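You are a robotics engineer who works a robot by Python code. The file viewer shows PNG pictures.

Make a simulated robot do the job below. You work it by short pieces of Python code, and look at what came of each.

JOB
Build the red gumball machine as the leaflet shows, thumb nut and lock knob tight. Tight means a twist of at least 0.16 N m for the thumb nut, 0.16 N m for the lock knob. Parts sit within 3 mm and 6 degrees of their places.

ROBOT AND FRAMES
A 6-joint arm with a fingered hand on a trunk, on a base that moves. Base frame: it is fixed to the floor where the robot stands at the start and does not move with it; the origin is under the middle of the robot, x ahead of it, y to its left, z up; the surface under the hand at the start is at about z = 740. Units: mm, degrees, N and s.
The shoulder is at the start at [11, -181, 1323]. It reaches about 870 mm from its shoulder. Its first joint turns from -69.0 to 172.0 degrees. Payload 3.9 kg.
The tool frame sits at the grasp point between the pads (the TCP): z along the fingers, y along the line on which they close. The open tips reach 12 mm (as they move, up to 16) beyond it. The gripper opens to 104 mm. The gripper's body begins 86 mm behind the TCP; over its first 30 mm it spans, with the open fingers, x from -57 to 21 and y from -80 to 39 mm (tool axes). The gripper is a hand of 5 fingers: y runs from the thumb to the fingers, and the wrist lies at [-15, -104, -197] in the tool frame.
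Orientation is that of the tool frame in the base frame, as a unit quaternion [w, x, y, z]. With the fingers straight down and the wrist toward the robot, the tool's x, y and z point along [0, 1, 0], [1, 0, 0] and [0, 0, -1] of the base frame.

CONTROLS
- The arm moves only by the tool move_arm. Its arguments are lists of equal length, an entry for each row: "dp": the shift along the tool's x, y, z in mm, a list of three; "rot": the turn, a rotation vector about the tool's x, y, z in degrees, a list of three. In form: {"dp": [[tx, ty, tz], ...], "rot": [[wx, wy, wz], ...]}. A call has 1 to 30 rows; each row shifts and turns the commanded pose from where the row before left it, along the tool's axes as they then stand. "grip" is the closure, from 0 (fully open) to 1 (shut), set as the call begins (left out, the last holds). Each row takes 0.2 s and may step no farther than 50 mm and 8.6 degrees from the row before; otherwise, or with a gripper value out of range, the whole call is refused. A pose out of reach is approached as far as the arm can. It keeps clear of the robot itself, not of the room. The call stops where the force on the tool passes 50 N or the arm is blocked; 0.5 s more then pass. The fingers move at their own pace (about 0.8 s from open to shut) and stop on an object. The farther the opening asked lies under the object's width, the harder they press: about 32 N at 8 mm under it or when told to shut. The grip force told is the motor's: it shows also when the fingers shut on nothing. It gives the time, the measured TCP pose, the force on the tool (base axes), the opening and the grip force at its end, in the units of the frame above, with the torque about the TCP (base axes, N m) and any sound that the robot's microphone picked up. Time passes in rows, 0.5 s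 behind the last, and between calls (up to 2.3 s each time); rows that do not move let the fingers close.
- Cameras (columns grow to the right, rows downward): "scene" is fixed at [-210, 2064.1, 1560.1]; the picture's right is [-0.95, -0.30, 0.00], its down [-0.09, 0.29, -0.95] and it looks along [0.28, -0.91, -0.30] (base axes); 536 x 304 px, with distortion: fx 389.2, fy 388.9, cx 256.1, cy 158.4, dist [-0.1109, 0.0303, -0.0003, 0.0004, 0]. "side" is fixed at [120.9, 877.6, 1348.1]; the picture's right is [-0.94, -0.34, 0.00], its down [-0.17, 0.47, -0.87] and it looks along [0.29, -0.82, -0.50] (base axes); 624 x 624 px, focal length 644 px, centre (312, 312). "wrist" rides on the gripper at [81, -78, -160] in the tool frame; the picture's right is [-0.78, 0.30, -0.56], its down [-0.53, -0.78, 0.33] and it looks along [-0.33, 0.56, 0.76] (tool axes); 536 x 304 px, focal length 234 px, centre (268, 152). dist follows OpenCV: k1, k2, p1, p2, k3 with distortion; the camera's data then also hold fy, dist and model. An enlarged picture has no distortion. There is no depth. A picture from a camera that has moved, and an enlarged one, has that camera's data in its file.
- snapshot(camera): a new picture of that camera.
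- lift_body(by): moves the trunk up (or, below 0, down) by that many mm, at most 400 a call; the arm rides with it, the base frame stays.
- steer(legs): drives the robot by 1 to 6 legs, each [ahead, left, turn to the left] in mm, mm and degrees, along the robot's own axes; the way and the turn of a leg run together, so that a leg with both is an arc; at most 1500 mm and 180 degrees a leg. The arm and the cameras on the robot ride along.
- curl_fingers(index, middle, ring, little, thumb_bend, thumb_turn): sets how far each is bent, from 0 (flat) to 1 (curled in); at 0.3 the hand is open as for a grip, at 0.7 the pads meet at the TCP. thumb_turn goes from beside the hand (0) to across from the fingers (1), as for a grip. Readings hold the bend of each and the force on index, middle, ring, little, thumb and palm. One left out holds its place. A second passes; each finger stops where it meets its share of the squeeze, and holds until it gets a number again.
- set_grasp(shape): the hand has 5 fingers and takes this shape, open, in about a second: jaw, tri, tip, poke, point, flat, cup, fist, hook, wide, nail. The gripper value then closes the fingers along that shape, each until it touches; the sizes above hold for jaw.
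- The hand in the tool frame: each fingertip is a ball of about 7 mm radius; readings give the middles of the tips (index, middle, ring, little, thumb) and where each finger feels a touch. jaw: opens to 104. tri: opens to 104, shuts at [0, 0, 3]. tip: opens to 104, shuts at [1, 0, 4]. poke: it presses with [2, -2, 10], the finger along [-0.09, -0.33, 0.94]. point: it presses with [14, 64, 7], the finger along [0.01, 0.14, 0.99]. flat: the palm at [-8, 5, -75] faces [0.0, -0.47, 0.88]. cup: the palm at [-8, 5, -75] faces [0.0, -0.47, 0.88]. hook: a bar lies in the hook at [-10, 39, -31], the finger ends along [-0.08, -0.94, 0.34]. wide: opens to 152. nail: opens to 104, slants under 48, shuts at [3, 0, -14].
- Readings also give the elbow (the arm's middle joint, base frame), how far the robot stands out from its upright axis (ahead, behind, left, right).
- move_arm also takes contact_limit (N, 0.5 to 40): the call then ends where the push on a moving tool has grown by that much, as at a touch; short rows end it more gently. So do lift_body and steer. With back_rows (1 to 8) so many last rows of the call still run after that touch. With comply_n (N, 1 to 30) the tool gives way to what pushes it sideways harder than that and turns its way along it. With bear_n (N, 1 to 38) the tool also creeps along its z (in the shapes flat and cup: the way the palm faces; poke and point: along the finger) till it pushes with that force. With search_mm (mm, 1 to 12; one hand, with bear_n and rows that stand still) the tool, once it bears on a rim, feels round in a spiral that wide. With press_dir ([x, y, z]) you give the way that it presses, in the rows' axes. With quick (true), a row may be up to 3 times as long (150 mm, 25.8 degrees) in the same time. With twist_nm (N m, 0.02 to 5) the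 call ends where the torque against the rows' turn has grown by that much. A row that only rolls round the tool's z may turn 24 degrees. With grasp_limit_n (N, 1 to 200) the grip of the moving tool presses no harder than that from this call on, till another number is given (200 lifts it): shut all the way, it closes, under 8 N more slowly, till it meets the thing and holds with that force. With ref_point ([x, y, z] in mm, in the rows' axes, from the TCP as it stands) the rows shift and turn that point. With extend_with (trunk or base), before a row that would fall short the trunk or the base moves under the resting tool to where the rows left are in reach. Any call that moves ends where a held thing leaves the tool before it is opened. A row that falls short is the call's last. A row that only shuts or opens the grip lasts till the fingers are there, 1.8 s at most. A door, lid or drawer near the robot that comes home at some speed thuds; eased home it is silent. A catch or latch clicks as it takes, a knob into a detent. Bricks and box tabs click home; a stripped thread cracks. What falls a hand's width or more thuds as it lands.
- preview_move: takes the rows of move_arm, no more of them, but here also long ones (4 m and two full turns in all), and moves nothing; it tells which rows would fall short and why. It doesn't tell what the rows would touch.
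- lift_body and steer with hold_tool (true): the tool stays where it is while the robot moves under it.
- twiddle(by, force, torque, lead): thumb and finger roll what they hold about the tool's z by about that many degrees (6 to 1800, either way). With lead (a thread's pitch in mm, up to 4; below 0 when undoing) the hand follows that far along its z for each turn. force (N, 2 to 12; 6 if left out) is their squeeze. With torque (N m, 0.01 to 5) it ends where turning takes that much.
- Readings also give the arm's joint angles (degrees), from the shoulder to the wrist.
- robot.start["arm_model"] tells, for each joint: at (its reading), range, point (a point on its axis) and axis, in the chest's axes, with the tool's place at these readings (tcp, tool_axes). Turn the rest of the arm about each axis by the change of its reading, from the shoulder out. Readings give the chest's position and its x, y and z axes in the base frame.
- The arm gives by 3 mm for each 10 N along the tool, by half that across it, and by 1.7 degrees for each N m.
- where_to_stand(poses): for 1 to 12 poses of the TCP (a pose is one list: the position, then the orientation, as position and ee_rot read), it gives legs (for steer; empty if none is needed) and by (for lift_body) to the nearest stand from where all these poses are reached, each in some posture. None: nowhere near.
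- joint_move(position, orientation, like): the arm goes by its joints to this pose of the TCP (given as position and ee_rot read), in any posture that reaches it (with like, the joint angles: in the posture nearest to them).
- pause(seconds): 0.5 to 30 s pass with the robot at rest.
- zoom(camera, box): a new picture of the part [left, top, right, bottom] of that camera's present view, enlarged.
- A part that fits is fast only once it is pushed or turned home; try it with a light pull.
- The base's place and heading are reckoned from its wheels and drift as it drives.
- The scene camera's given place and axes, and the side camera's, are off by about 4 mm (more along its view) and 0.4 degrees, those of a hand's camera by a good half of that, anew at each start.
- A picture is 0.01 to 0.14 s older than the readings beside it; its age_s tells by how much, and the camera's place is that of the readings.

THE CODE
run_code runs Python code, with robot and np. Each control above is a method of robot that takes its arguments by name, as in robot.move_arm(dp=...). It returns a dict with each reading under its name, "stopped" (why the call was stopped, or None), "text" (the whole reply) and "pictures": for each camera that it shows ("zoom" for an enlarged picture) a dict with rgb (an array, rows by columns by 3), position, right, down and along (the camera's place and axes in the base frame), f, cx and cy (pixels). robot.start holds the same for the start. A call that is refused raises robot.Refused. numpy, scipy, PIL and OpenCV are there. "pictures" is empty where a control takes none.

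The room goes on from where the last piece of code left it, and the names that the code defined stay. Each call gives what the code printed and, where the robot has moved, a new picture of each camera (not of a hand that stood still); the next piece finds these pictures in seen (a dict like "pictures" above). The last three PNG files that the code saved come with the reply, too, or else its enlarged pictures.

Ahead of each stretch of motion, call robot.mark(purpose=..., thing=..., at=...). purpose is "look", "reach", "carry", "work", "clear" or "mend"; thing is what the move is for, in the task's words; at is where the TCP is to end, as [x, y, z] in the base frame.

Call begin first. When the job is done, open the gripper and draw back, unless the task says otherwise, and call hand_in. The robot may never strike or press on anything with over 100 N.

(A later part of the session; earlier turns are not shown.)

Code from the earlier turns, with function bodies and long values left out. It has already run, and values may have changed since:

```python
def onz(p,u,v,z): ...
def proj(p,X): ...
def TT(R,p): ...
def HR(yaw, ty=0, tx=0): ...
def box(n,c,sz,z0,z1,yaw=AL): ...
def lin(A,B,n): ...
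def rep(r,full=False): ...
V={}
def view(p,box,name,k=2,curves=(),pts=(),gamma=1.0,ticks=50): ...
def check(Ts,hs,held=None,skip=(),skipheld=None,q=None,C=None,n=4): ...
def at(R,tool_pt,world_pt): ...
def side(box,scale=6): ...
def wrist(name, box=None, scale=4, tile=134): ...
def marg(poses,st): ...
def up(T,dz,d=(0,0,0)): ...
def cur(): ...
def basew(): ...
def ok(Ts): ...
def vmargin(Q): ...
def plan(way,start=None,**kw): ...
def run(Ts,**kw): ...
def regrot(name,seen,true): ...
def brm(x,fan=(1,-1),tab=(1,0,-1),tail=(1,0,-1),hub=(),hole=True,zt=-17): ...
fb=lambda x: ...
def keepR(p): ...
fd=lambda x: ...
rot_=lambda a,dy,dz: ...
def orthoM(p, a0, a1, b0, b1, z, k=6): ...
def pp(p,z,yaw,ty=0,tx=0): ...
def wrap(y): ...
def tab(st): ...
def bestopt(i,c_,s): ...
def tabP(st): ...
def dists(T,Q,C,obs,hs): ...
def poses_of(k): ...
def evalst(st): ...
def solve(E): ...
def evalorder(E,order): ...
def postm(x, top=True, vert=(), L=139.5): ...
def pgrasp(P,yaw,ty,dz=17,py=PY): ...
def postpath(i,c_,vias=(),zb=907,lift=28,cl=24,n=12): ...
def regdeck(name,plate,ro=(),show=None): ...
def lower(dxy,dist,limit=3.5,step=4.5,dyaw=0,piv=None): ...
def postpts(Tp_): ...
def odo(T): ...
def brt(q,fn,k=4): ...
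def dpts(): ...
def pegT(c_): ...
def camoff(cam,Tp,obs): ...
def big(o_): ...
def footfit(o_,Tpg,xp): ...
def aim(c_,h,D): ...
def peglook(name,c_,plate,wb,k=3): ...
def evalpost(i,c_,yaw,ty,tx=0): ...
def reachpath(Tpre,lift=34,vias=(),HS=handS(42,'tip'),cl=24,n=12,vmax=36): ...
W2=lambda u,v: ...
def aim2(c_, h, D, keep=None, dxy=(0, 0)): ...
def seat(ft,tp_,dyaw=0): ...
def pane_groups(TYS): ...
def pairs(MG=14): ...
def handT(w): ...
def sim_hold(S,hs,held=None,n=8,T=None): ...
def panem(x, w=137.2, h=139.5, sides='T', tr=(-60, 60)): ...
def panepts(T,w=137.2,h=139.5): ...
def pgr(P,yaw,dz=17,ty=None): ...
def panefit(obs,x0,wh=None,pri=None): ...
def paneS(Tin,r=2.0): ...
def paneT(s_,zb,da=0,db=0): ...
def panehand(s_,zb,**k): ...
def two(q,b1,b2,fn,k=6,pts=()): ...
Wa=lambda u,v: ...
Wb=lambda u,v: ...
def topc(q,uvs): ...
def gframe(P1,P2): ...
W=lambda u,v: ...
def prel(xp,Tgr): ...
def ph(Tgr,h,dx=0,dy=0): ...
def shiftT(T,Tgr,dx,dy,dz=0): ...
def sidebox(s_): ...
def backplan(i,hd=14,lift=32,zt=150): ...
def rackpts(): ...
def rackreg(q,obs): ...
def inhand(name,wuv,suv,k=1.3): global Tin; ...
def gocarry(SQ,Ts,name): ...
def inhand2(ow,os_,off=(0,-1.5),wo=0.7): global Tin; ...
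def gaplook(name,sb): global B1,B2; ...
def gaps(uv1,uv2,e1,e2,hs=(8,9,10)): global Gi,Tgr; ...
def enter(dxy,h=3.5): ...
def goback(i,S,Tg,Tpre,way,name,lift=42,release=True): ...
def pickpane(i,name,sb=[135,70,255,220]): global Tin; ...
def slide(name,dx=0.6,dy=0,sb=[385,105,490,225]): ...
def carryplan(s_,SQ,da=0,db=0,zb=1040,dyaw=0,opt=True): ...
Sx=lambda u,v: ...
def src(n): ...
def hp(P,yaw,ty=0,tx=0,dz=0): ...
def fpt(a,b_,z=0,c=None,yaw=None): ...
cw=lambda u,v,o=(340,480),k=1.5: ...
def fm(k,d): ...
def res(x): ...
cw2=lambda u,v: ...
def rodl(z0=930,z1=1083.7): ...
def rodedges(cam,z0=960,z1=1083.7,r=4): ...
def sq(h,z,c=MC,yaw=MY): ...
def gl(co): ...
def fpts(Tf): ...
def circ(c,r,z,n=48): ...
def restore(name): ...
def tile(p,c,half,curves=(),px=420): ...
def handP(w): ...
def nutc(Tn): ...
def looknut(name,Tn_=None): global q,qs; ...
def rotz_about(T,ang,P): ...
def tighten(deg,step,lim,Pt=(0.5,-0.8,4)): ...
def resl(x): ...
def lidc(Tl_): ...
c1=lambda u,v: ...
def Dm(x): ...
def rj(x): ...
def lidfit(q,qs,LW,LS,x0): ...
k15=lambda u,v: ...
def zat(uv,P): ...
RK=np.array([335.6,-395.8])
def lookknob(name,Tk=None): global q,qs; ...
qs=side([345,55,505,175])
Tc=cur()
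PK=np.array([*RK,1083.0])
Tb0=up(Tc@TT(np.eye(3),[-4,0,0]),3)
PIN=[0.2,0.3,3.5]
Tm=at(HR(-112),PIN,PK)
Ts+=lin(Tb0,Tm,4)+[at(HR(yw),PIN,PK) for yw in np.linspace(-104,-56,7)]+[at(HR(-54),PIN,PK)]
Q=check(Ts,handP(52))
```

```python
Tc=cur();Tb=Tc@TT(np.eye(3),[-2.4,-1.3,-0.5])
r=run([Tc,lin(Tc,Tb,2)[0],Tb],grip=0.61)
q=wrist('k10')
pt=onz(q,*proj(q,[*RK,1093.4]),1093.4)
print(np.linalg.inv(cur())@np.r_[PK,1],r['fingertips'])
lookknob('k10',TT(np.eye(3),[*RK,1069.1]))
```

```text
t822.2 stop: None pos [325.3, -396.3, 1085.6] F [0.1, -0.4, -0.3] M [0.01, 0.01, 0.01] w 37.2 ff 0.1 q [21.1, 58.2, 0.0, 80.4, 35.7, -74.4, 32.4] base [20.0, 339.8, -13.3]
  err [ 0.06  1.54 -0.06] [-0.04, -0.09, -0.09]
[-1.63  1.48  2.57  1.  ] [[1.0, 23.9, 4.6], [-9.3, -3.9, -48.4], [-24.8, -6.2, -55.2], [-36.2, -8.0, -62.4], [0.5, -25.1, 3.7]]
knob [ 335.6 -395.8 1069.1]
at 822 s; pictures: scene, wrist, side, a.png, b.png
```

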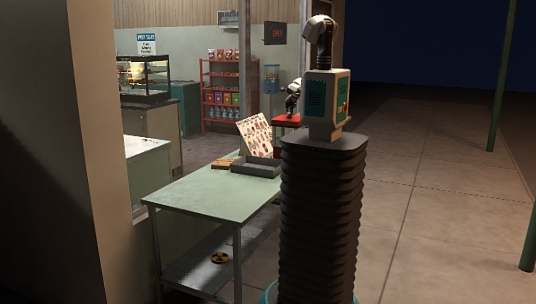

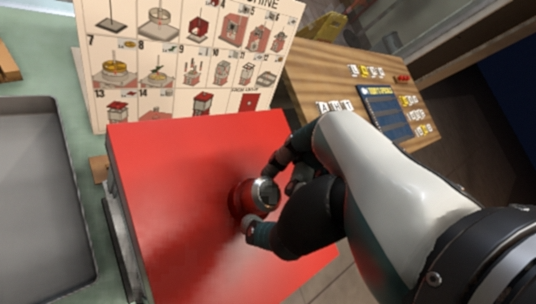

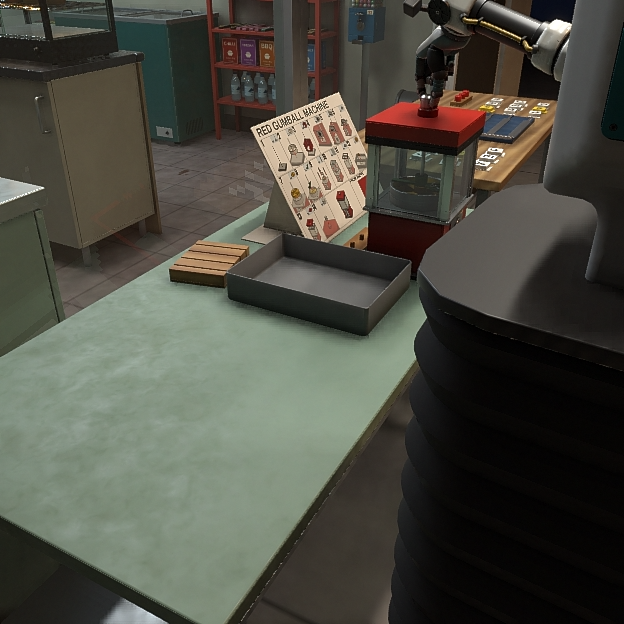

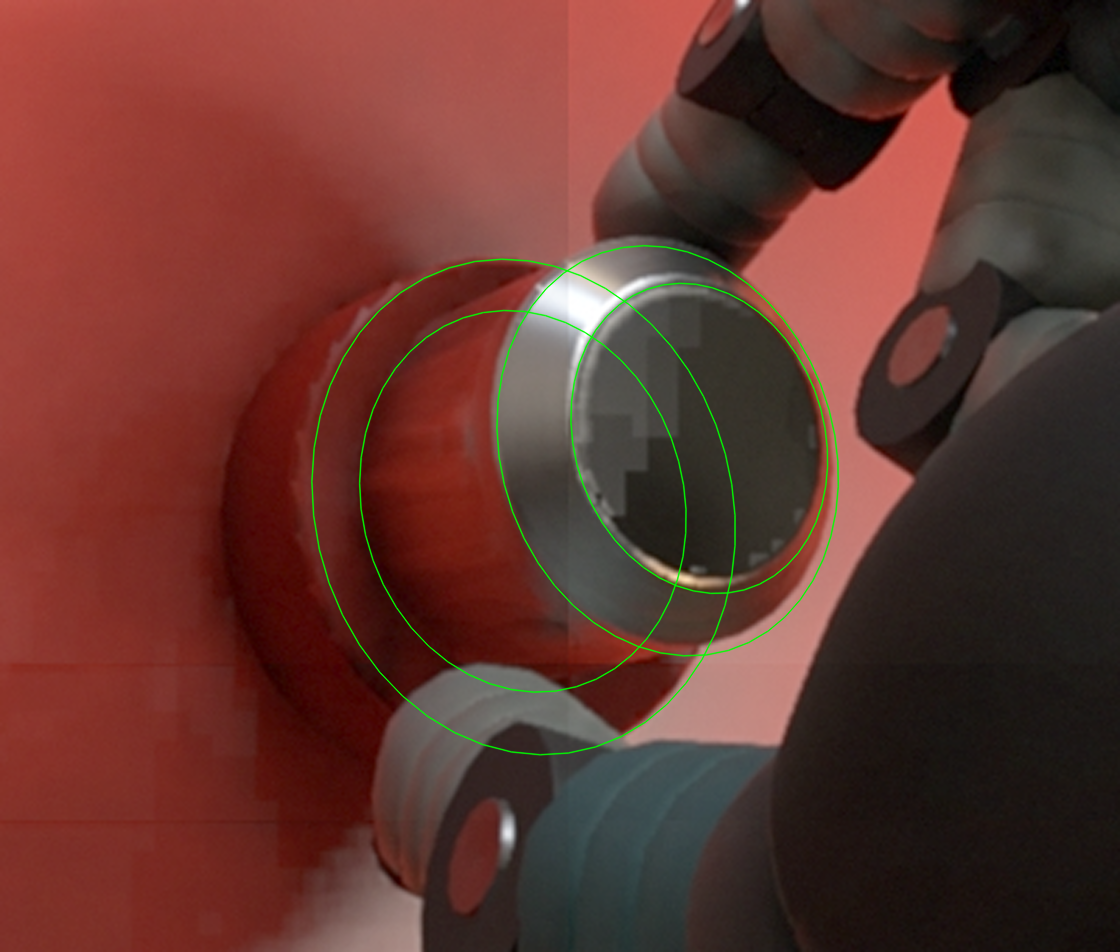

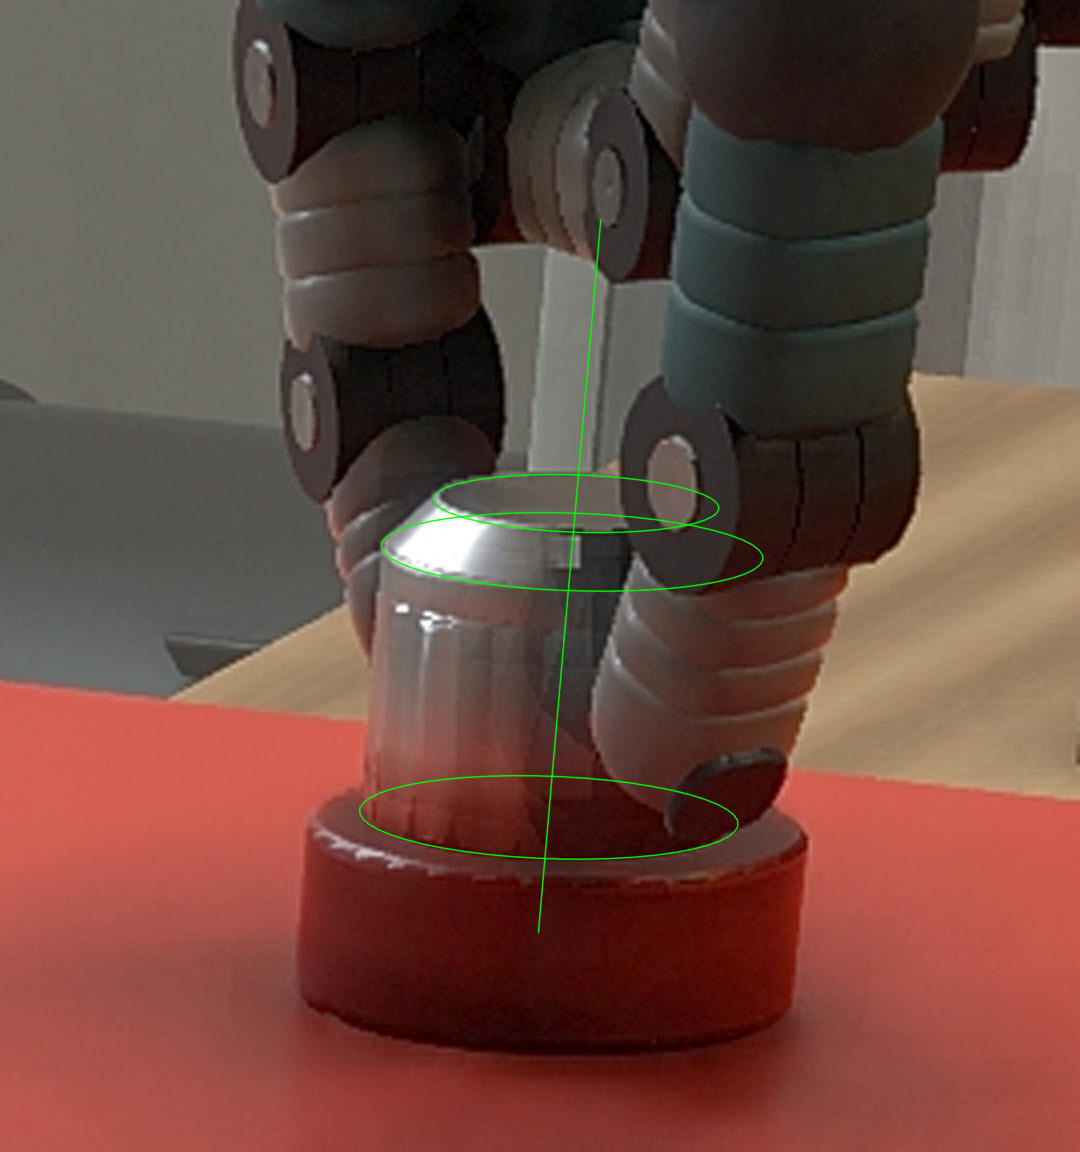

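```python
Tc=cur();Tb=Tc@TT(np.eye(3),[-1.3,1.3,-0.3])
r=run([Tc,Tb,Tb,Tb,Tb,Tb,Tb,Tb],grip=1,grasp_limit_n=24);print(r['fingertips'],r['touch'],r['finger forces'],r.get('mean force'))
print(np.linalg.inv(cur())@np.r_[PK,1])
lookknob('k11',TT(np.eye(3),[*RK,1069.1]))
```

```text
t824.2 stop: None pos [325.6, -397.9, 1085.9] F [0.0, -0.3, -0.3] M [-0.04, -0.03, 0.03] w 22.8 ff 23.8 q [21.7, 57.9, 0.0, 79.7, 35.5, -74.3, 31.8] base [20.0, 339.8, -13.3]
  err [0.64 0.42 0.17] [-0.04, -0.01, 0.1]
[[-0.5, 18.4, 3.0], [-7.6, -3.7, -54.3], [-23.5, -7.3, -62.3], [-36.3, -8.1, -68.3], [-0.5, -19.0, 2.0]] [[0.0, 14.7, 2.7], None, None, None, [0.0, -13.7, 0.3]] [21.3, 0.0, 0.0, 0.1, 21.6, 0.0] [0.2, -0.12, -0.09]
[-1.09  0.13  3.04  1.  ]
knob [ 335.6 -395.8 1069.1]
at 824 s; pictures: scene, wrist, side, a.png, b.png
```

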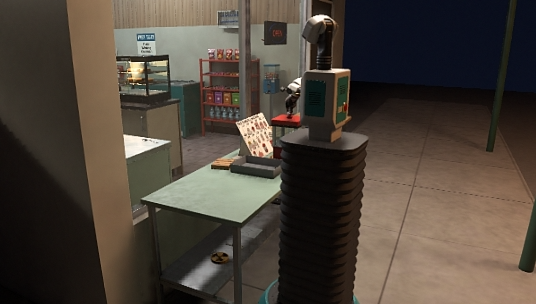

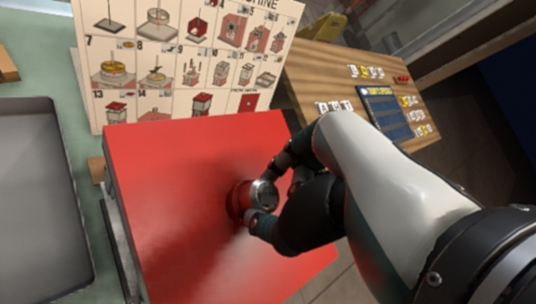

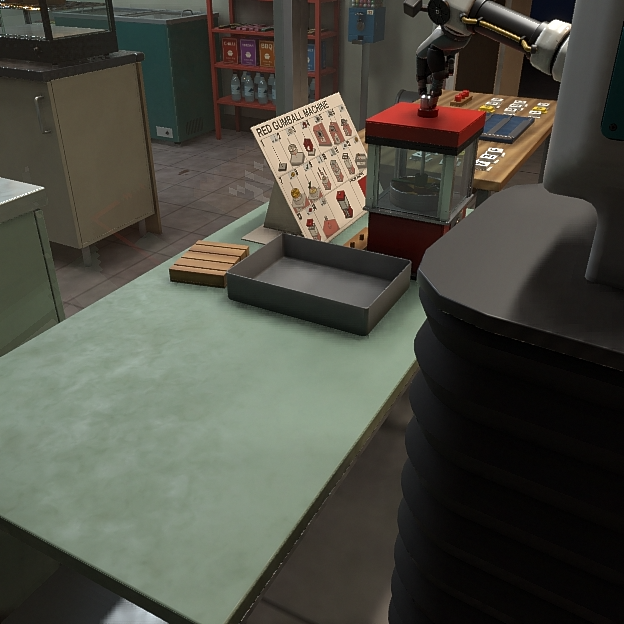

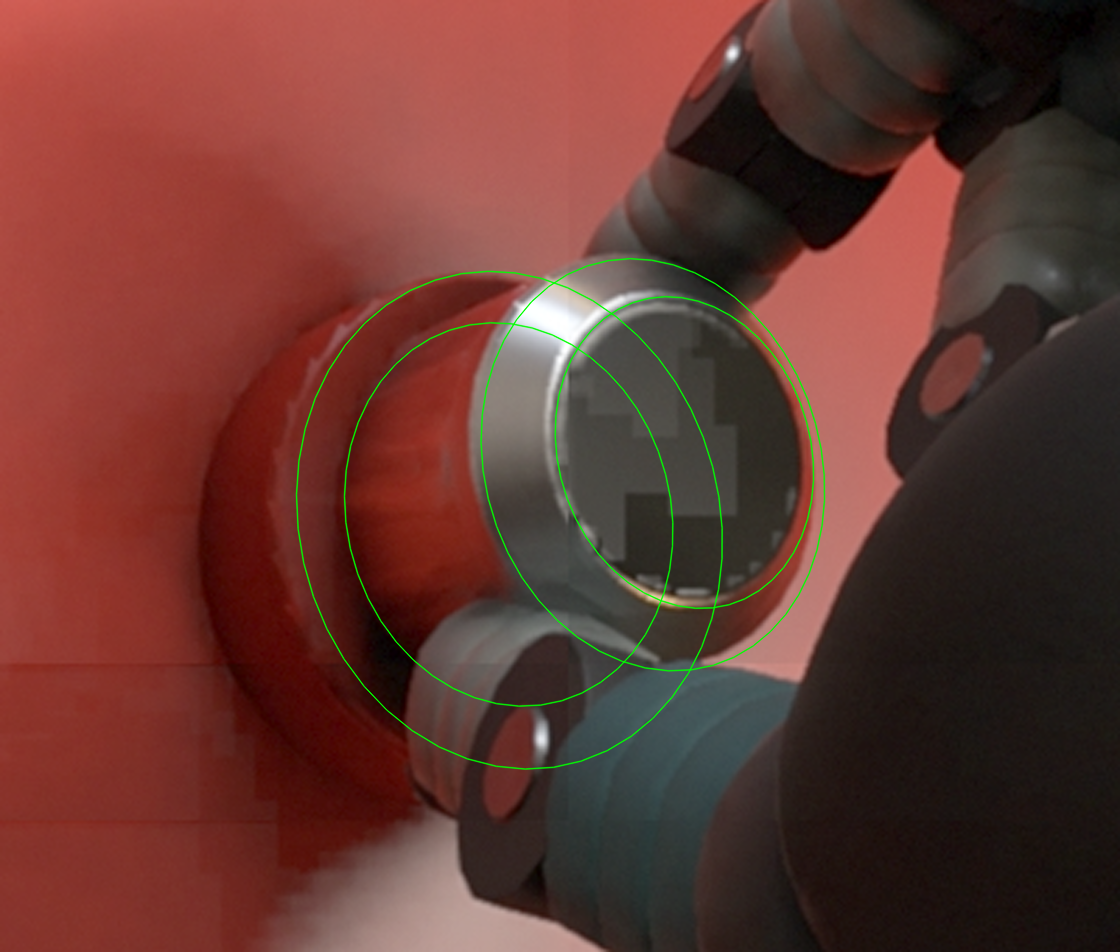

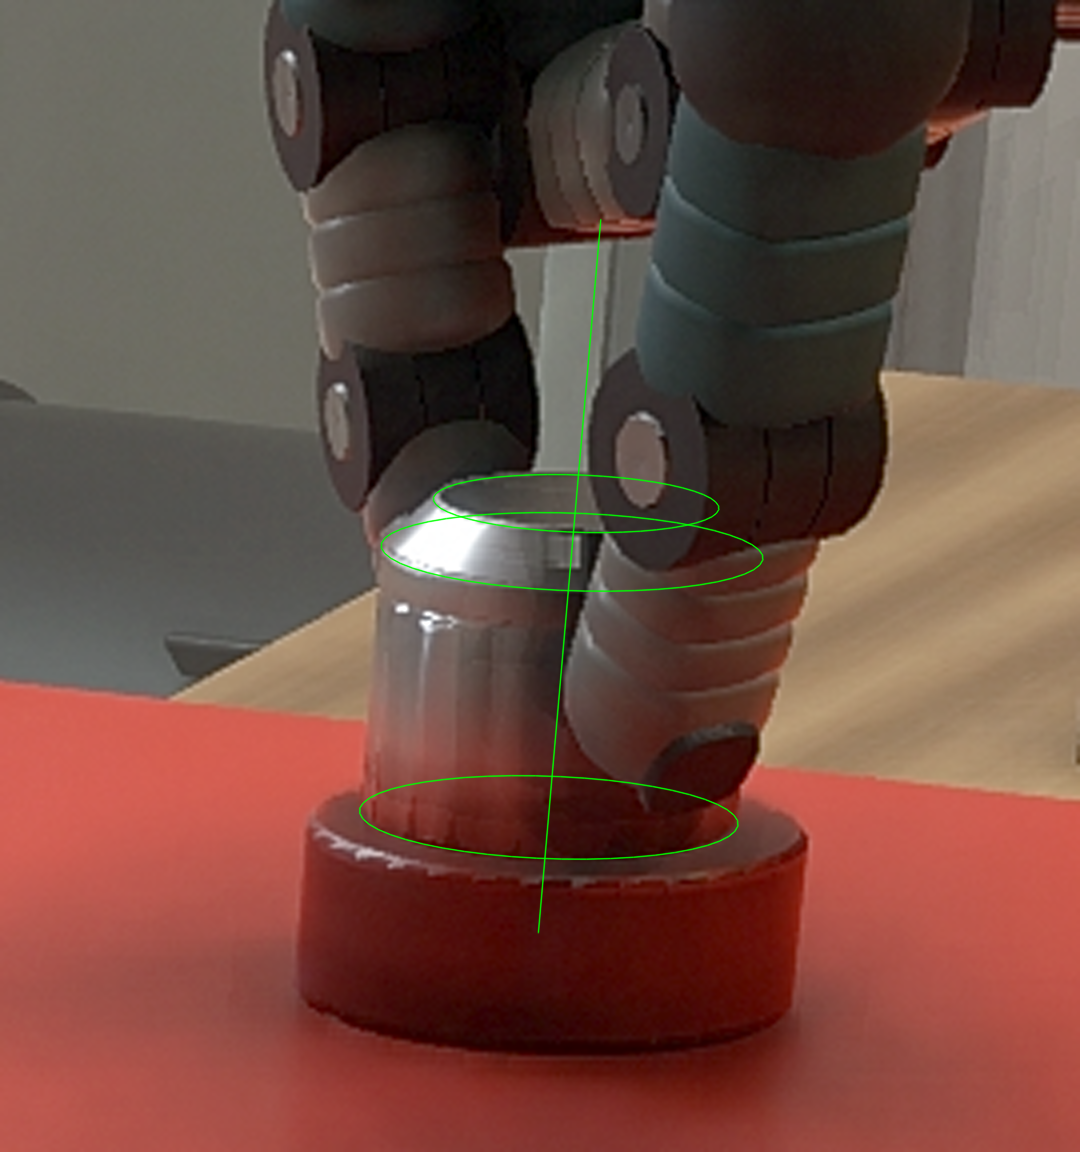

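```python
robot.mark(purpose='work',thing='lock knob',at=odo(cur()))
r=tighten(18,1.5,0.22,Pt=(-0.3,0,3))
print(r['text'][:420])
lookknob('k12',TT(np.eye(3),[*RK,1069.1]))
```

```text
t827.0 stop: stopped in row 8: the torque grew by the amount asked; the commanded pose is now the measured one pos [327.0, -399.0, 1085.5] F [2.7, 0.9, 0.4] M [-0.02, -0.07, 0.22] w 21.8 ff 24.2 q [24.4, 54.2, 0.0, 79.1, 26.8, -79.1, 40.4] base [20.0, 339.8, -13.3]
  err [ 1.17 -0.49 -0.68] [0.01, -0.41, 7.84]
turned -10.2 [[0.0, 16.6, 3.1], [-7.7, -3.4, -59.0], [-24.8, -4.1, -65.6], [-36.4, -5.9, -70.4], [-3.3, -19.2, 2.1]] [[-1.1, 14.3, 2.9], None, None, None, [-2.4, -13.6, 1.1]] [24.4, 0.1, 0.0, 0.0, 23.3, 0.0]
time_s: 827.0
position: [327.0, -399.0, 1085.5]
ee_rot: [0.001, 0.975, 0.221, 0.003]
force: [2.7, 0.9, 0.4]
moment: [-0.02, -0.07, 0.22]
width: 21.8
finger_force: 24.2
shape: tip
bend: [0.62, 1.0, 1.0, 1.0, 0.62, 1.0]
finger forces: [24.4, 0.1, 0.0, 0.0, 23.3, 0.0]
fingertips: [[0.0, 16.6, 3.1], [-7.7, -3.4, -59.0], [-24.8, -4.1, -65.6], [-36.4, -5.9, -70.4], [-3.3, -19.2, 2.1]]
touch: [[-1.1, 14.3, 2.9], -, -, -, [-
knob [ 335.6 -395.8 1069.1]
at 827 s; pictures: scene, wrist, side, a.png, b.png
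```

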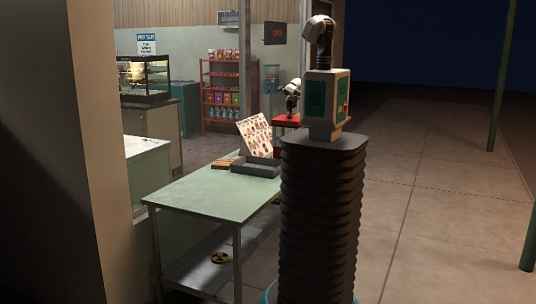

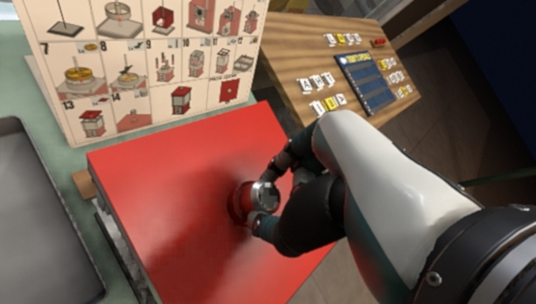

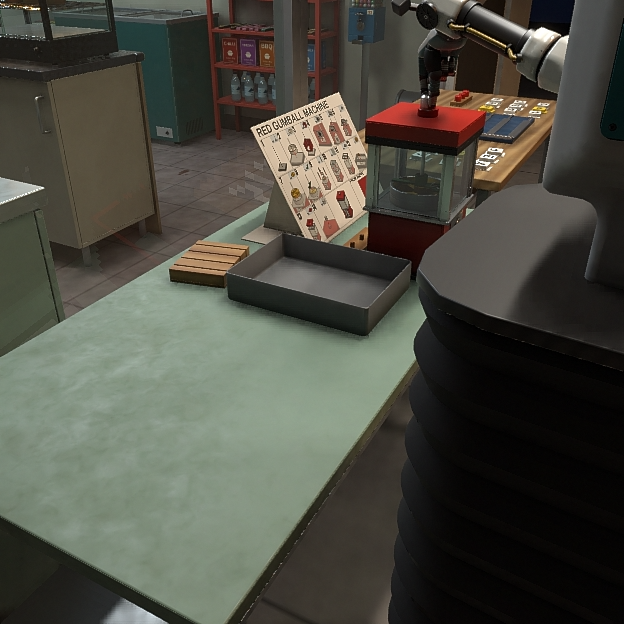

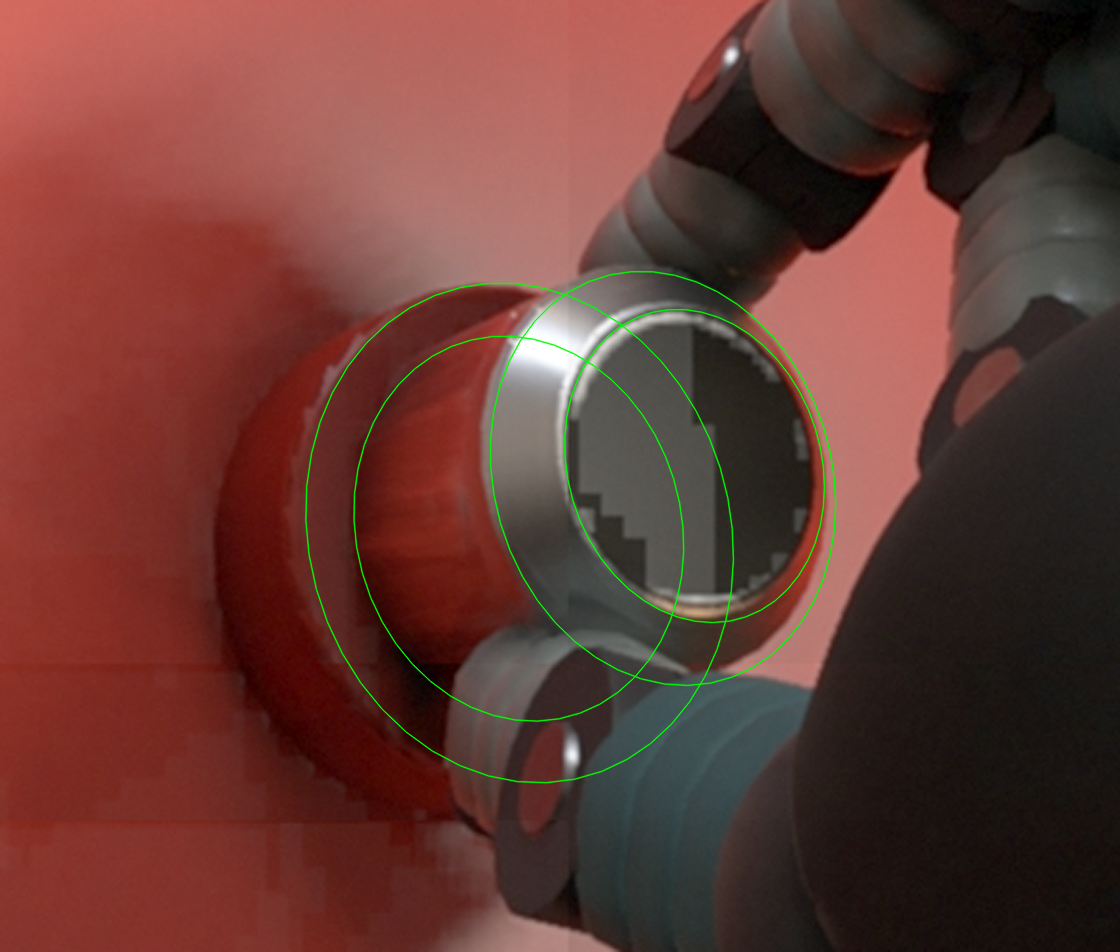

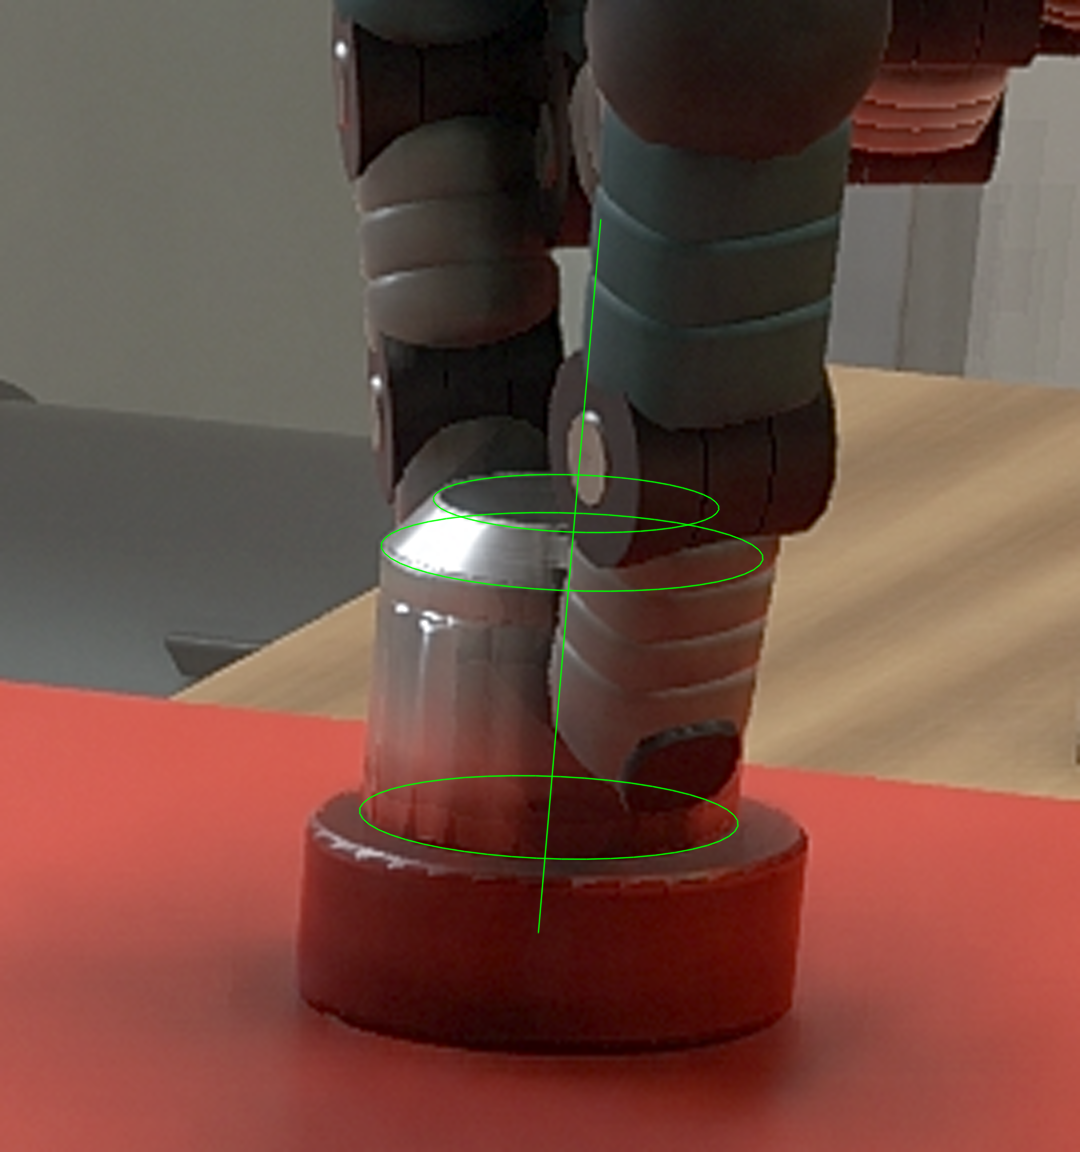

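```python
r=tighten(6,1.0,0.08,Pt=(-1.0,-0.5,3))
print(r['text'][:420]);print([k for k in r if 'sound' in k])
lookknob('k13',TT(np.eye(3),[*RK,1069.1]))
```

```text
t828.5 stop: stopped in row 5: the torque grew by the amount asked; the commanded pose is now the measured one pos [326.4, -398.4, 1085.6] F [-1.6, -1.2, 0.4] M [-0.02, -0.02, 0.28] w 21.3 ff 23.7 q [24.8, 53.3, 0.0, 79.0, 24.5, -80.4, 43.1] base [20.0, 339.8, -13.3]
  err [-0.74  0.51 -0.08] [0.04, -0.24, 2.88]
turned -3.1 [[0.0, 18.0, 4.2], [-7.7, -3.4, -59.0], [-24.8, -4.1, -65.6], [-36.4, -5.9, -70.4], [-1.4, -17.5, 3.0]] [[-0.8, 14.4, 3.0], None, None, None, [-0.2, -13.5, 2.2]] [25.2, 0.0, 0.1, 0.0, 24.6, 0.1]
time_s: 828.5
position: [326.4, -398.4, 1085.6]
ee_rot: [0.001, 0.981, 0.194, 0.005]
force: [-1.6, -1.2, 0.4]
moment: [-0.02, -0.02, 0.28]
width: 21.3
finger_force: 23.7
shape: tip
bend: [0.61, 1.0, 1.0, 1.0, 0.62, 1.0]
finger forces: [25.2, 0.0, 0.1, 0.0, 24.6, 0.1]
fingertips: [[0.0, 18.0, 4.2], [-7.7, -3.4, -59.0], [-24.8, -4.1, -65.6], [-36.4, -5.9, -70.4], [-1.4, -17.5, 3.0]]
touch: [[-0.8, 14.4, 3.0], -, -, -, 
[]
knob [ 335.6 -395.8 1069.1]
at 829 s; pictures: scene, wrist, side, a.png, b.png
```

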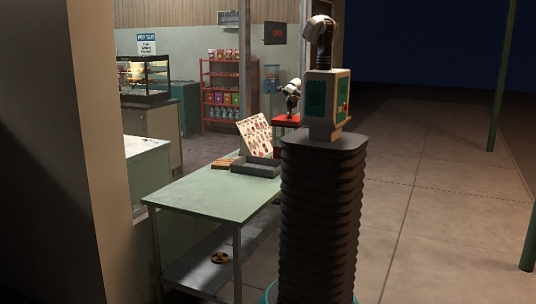

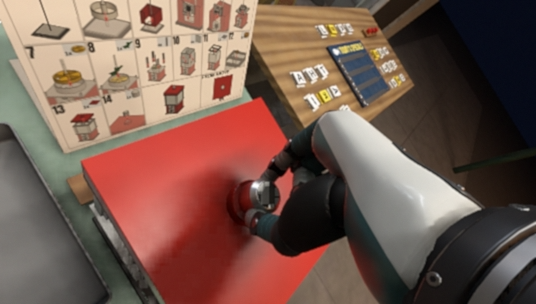

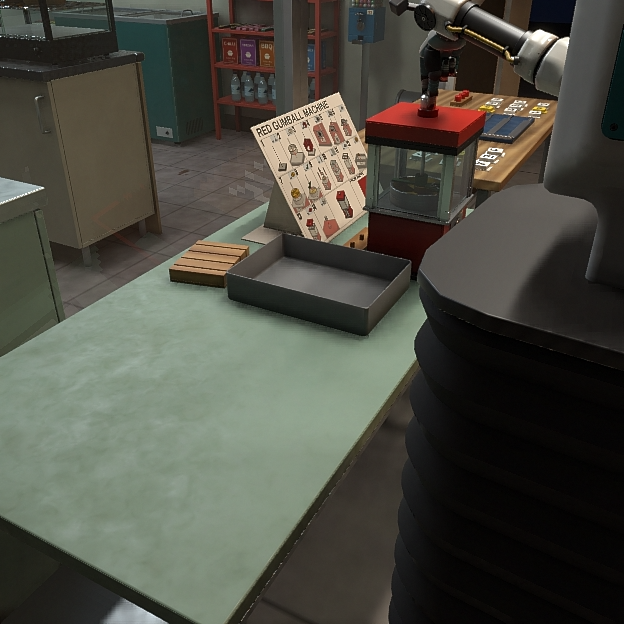

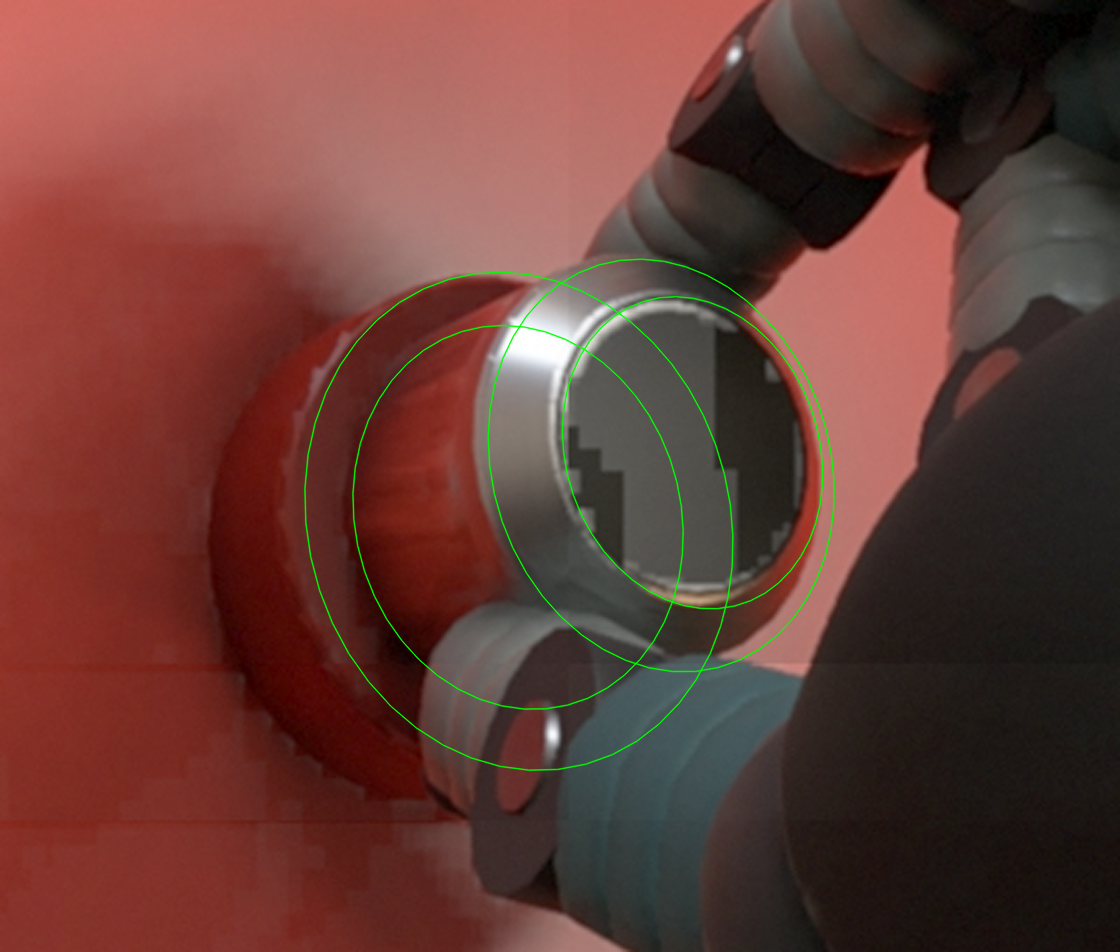

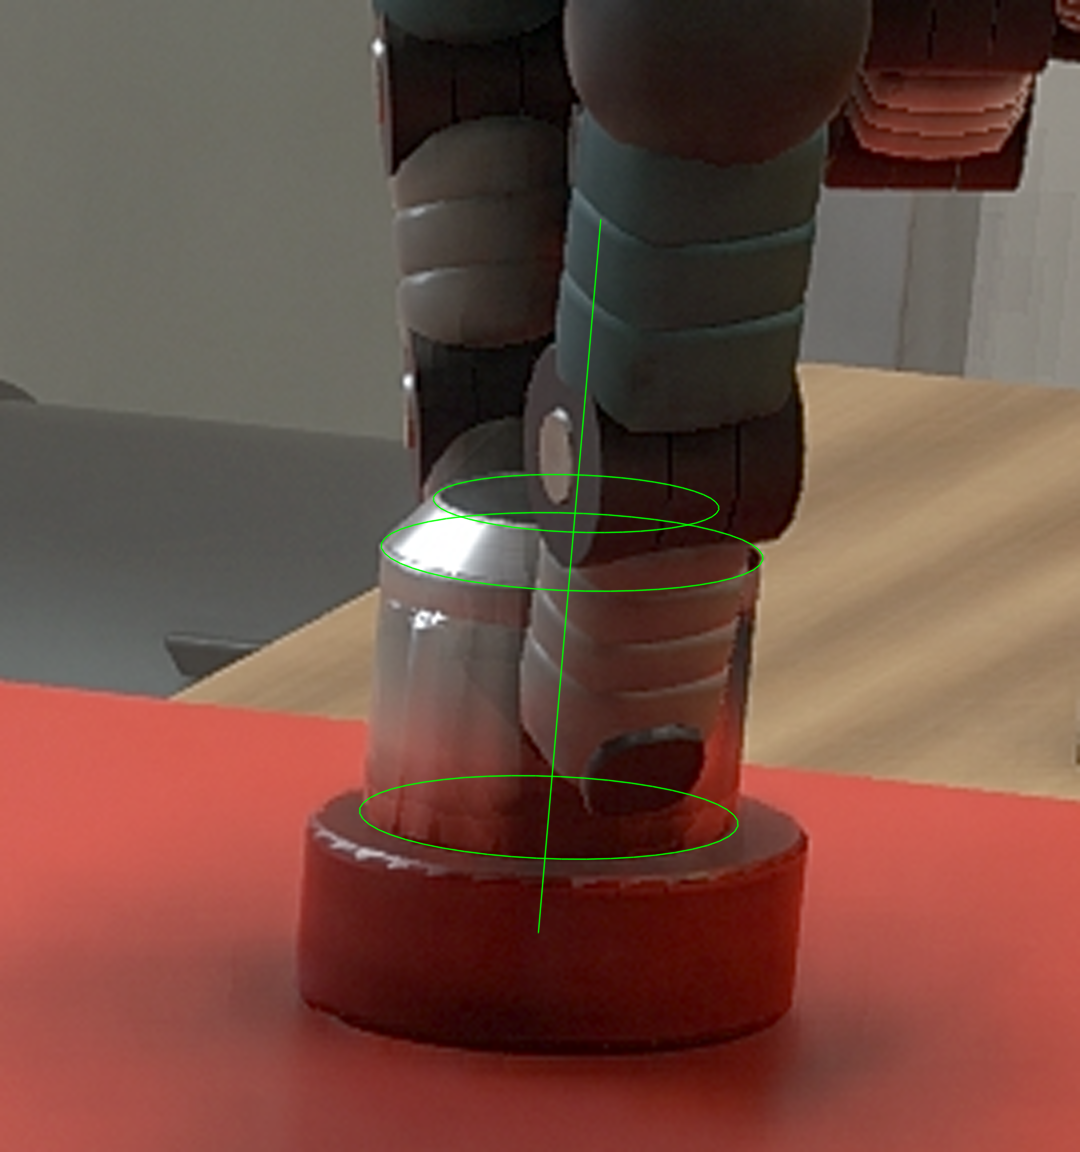

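```python
Tc=cur();Ta=up(Tc,42);b=basew()
best=[]
for P in [(400,-170,1130),(420,-190,1130),(440,-170,1140),(400,-200,1130),(450,-200,1150)]:
    for yw in (-68,-55,-40):
        T=at(HR(yw),[0,0,0],P);best.append((round(marg([T,lin(Ta,T,2)[0]],[tuple(b)])[0]),P,yw))
best.sort(reverse=True);print(best[:6])
Te=at(HR(best[0][2]),[0,0,0],best[0][1])
Ts=[Tc,Tc,up(Tc,0.5)]+plan([up(Tc,20),Ta,Te],vmax=36,wmax=7,start=up(Tc,0.5))[1:]
Q=check(Ts[3:],handP(104),n=5);print(vmargin(Q).round())
if ok(Ts):
    robot.mark(purpose='clear',thing='lock knob',at=odo(Te))
    r=run(Ts,grip=0.0);print([k for k in r if 'sound' in k],r['finger forces'])
    qs=side([340,70,510,300]);V['fin']=qs;view(qs,[0,0,1020,1380],'a.png',k=1,gamma=0.7)
    q=wrist('finw');view(q,[0,0,2144,1216],'b.png',k=0.7,gamma=0.7)
```

```text
[(16, (400, -200, 1130), -40), (15, (420, -190, 1130), -40), (14, (450, -200, 1150), -40), (12, (440, -170, 1140), -40), (12, (400, -170, 1130), -40), (11, (450, -200, 1150), -55)]
rows 7 ikerr 0.0 margin 16 maxstep 6 min|q6| 83 qend [ 24.  42. 110.  26. -99.  34.] [(34.7, 'h:boss', 0), (35.2, 'h:knobtop', 0), (37.7, 'h:lidtop', 0), (46.2, 'h:rod', 0), (63.3, 'h:nut', 0)]
[32. 29. 27. 25. 23. 21. 18. 16.]
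t836.5 stop: None pos [392.9, -203.3, 1126.6] F [-0.4, 0.5, -0.3] M [0.0, 0.01, 0.03] w 99.1 ff 0.0 q [23.8, 40.7, 0.0, 110.0, 24.2, -98.6, 33.2] base [20.0, 339.8, -13.3]
  err [ 1.88  0.4  -3.83] [-0.14, -0.06, -0.05]
[] [0.0, 0.0, 0.0, 0.0, 0.0, 0.0]
at 837 s; pictures: scene, wrist, side, a.png, b.png
```

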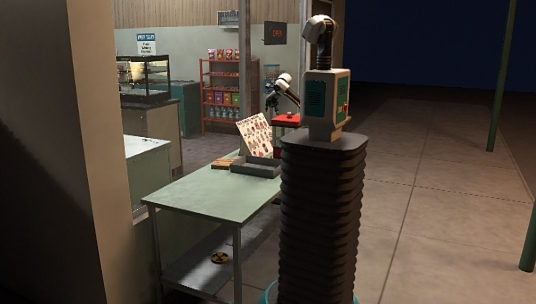

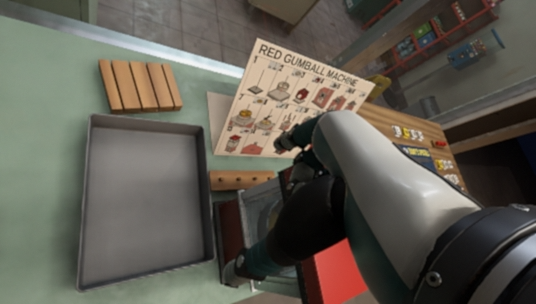

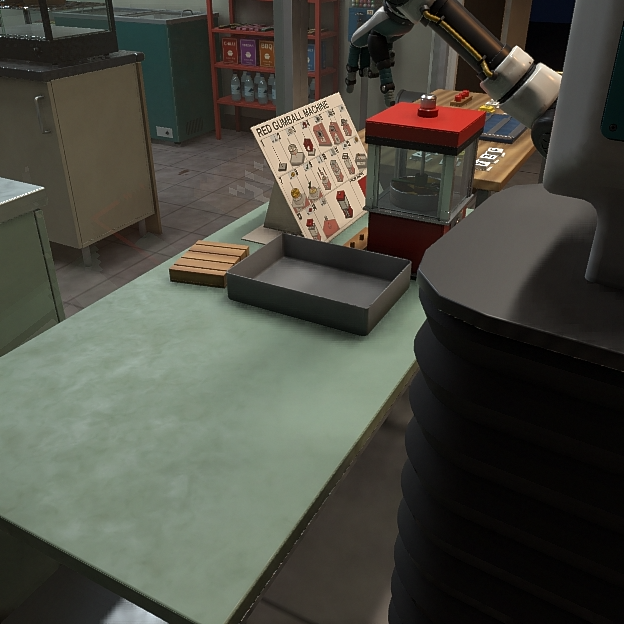

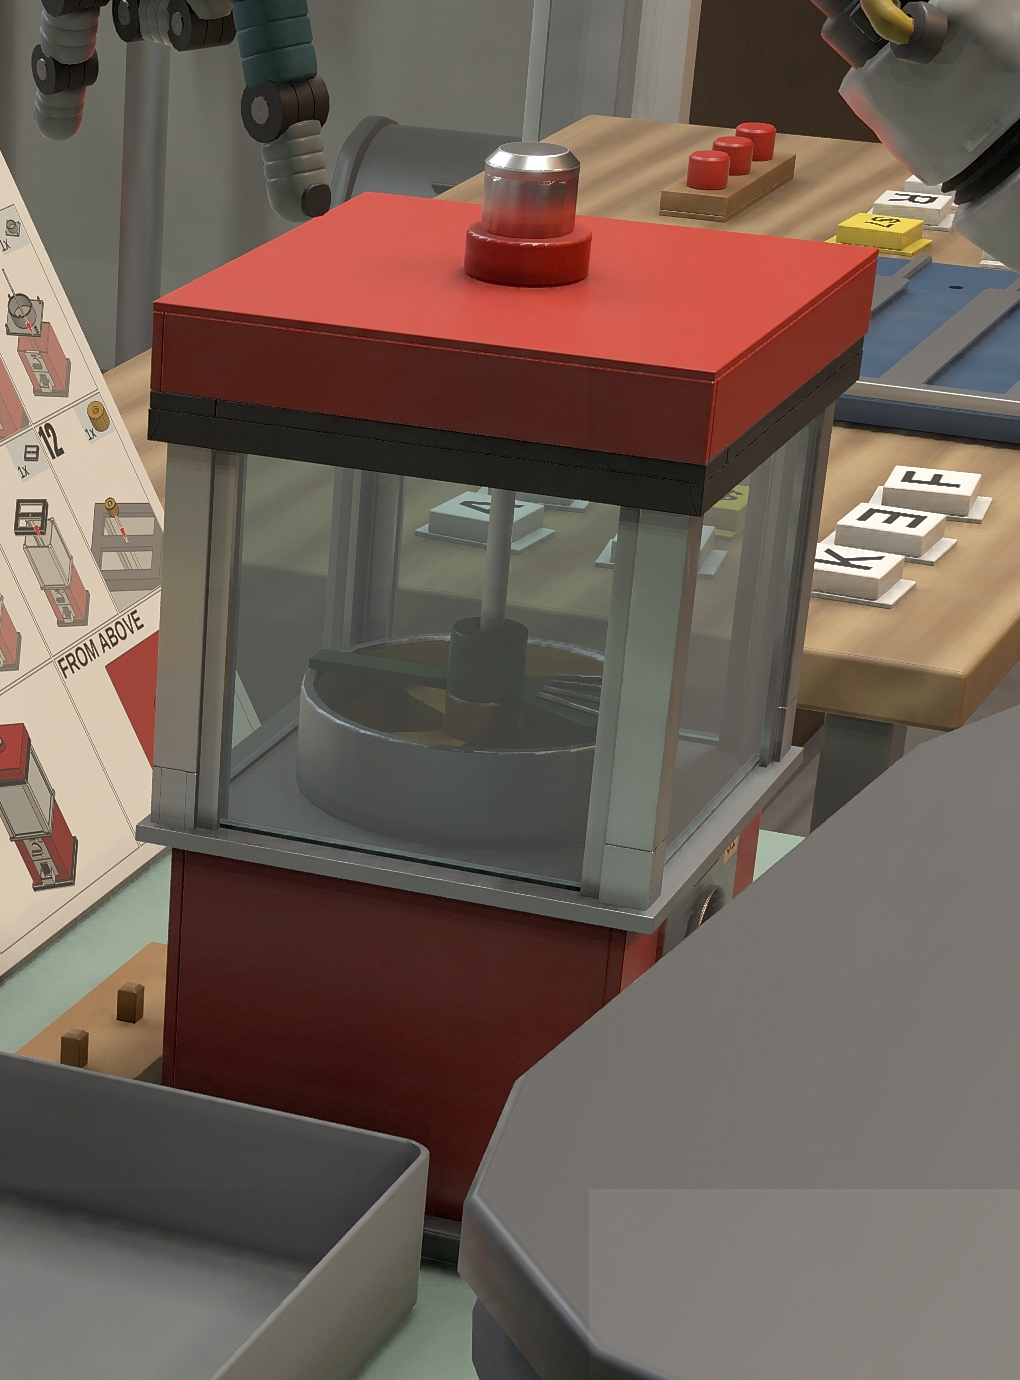

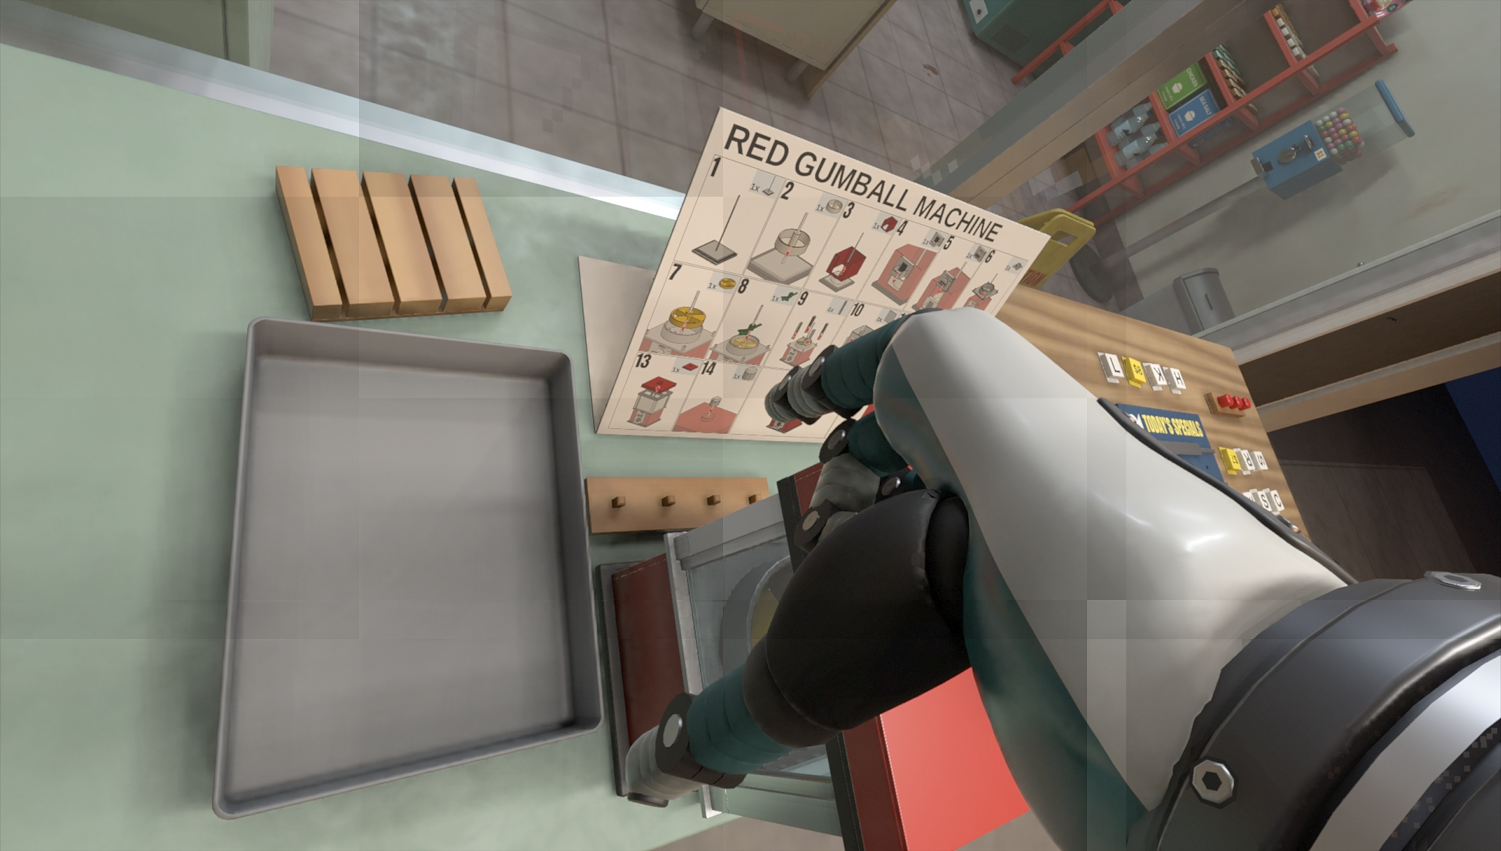

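```python
from PIL import Image
r = robot.snapshot(camera="side")
Image.fromarray(r["pictures"]["side"]["rgb"]).save("/tmp/final_side.png")
r2 = robot.snapshot(camera="scene")
Image.fromarray(r2["pictures"]["scene"]["rgb"]).save("/tmp/final_scene.png")
r3 = robot.snapshot(camera="wrist")
Image.fromarray(r3["pictures"]["wrist"]["rgb"]).save("/tmp/final_wrist.png")
print(r3["text"][:1200])
```

```text
taken
at 837 s; pictures: final_side.png, final_scene.png, final_wrist.png
```

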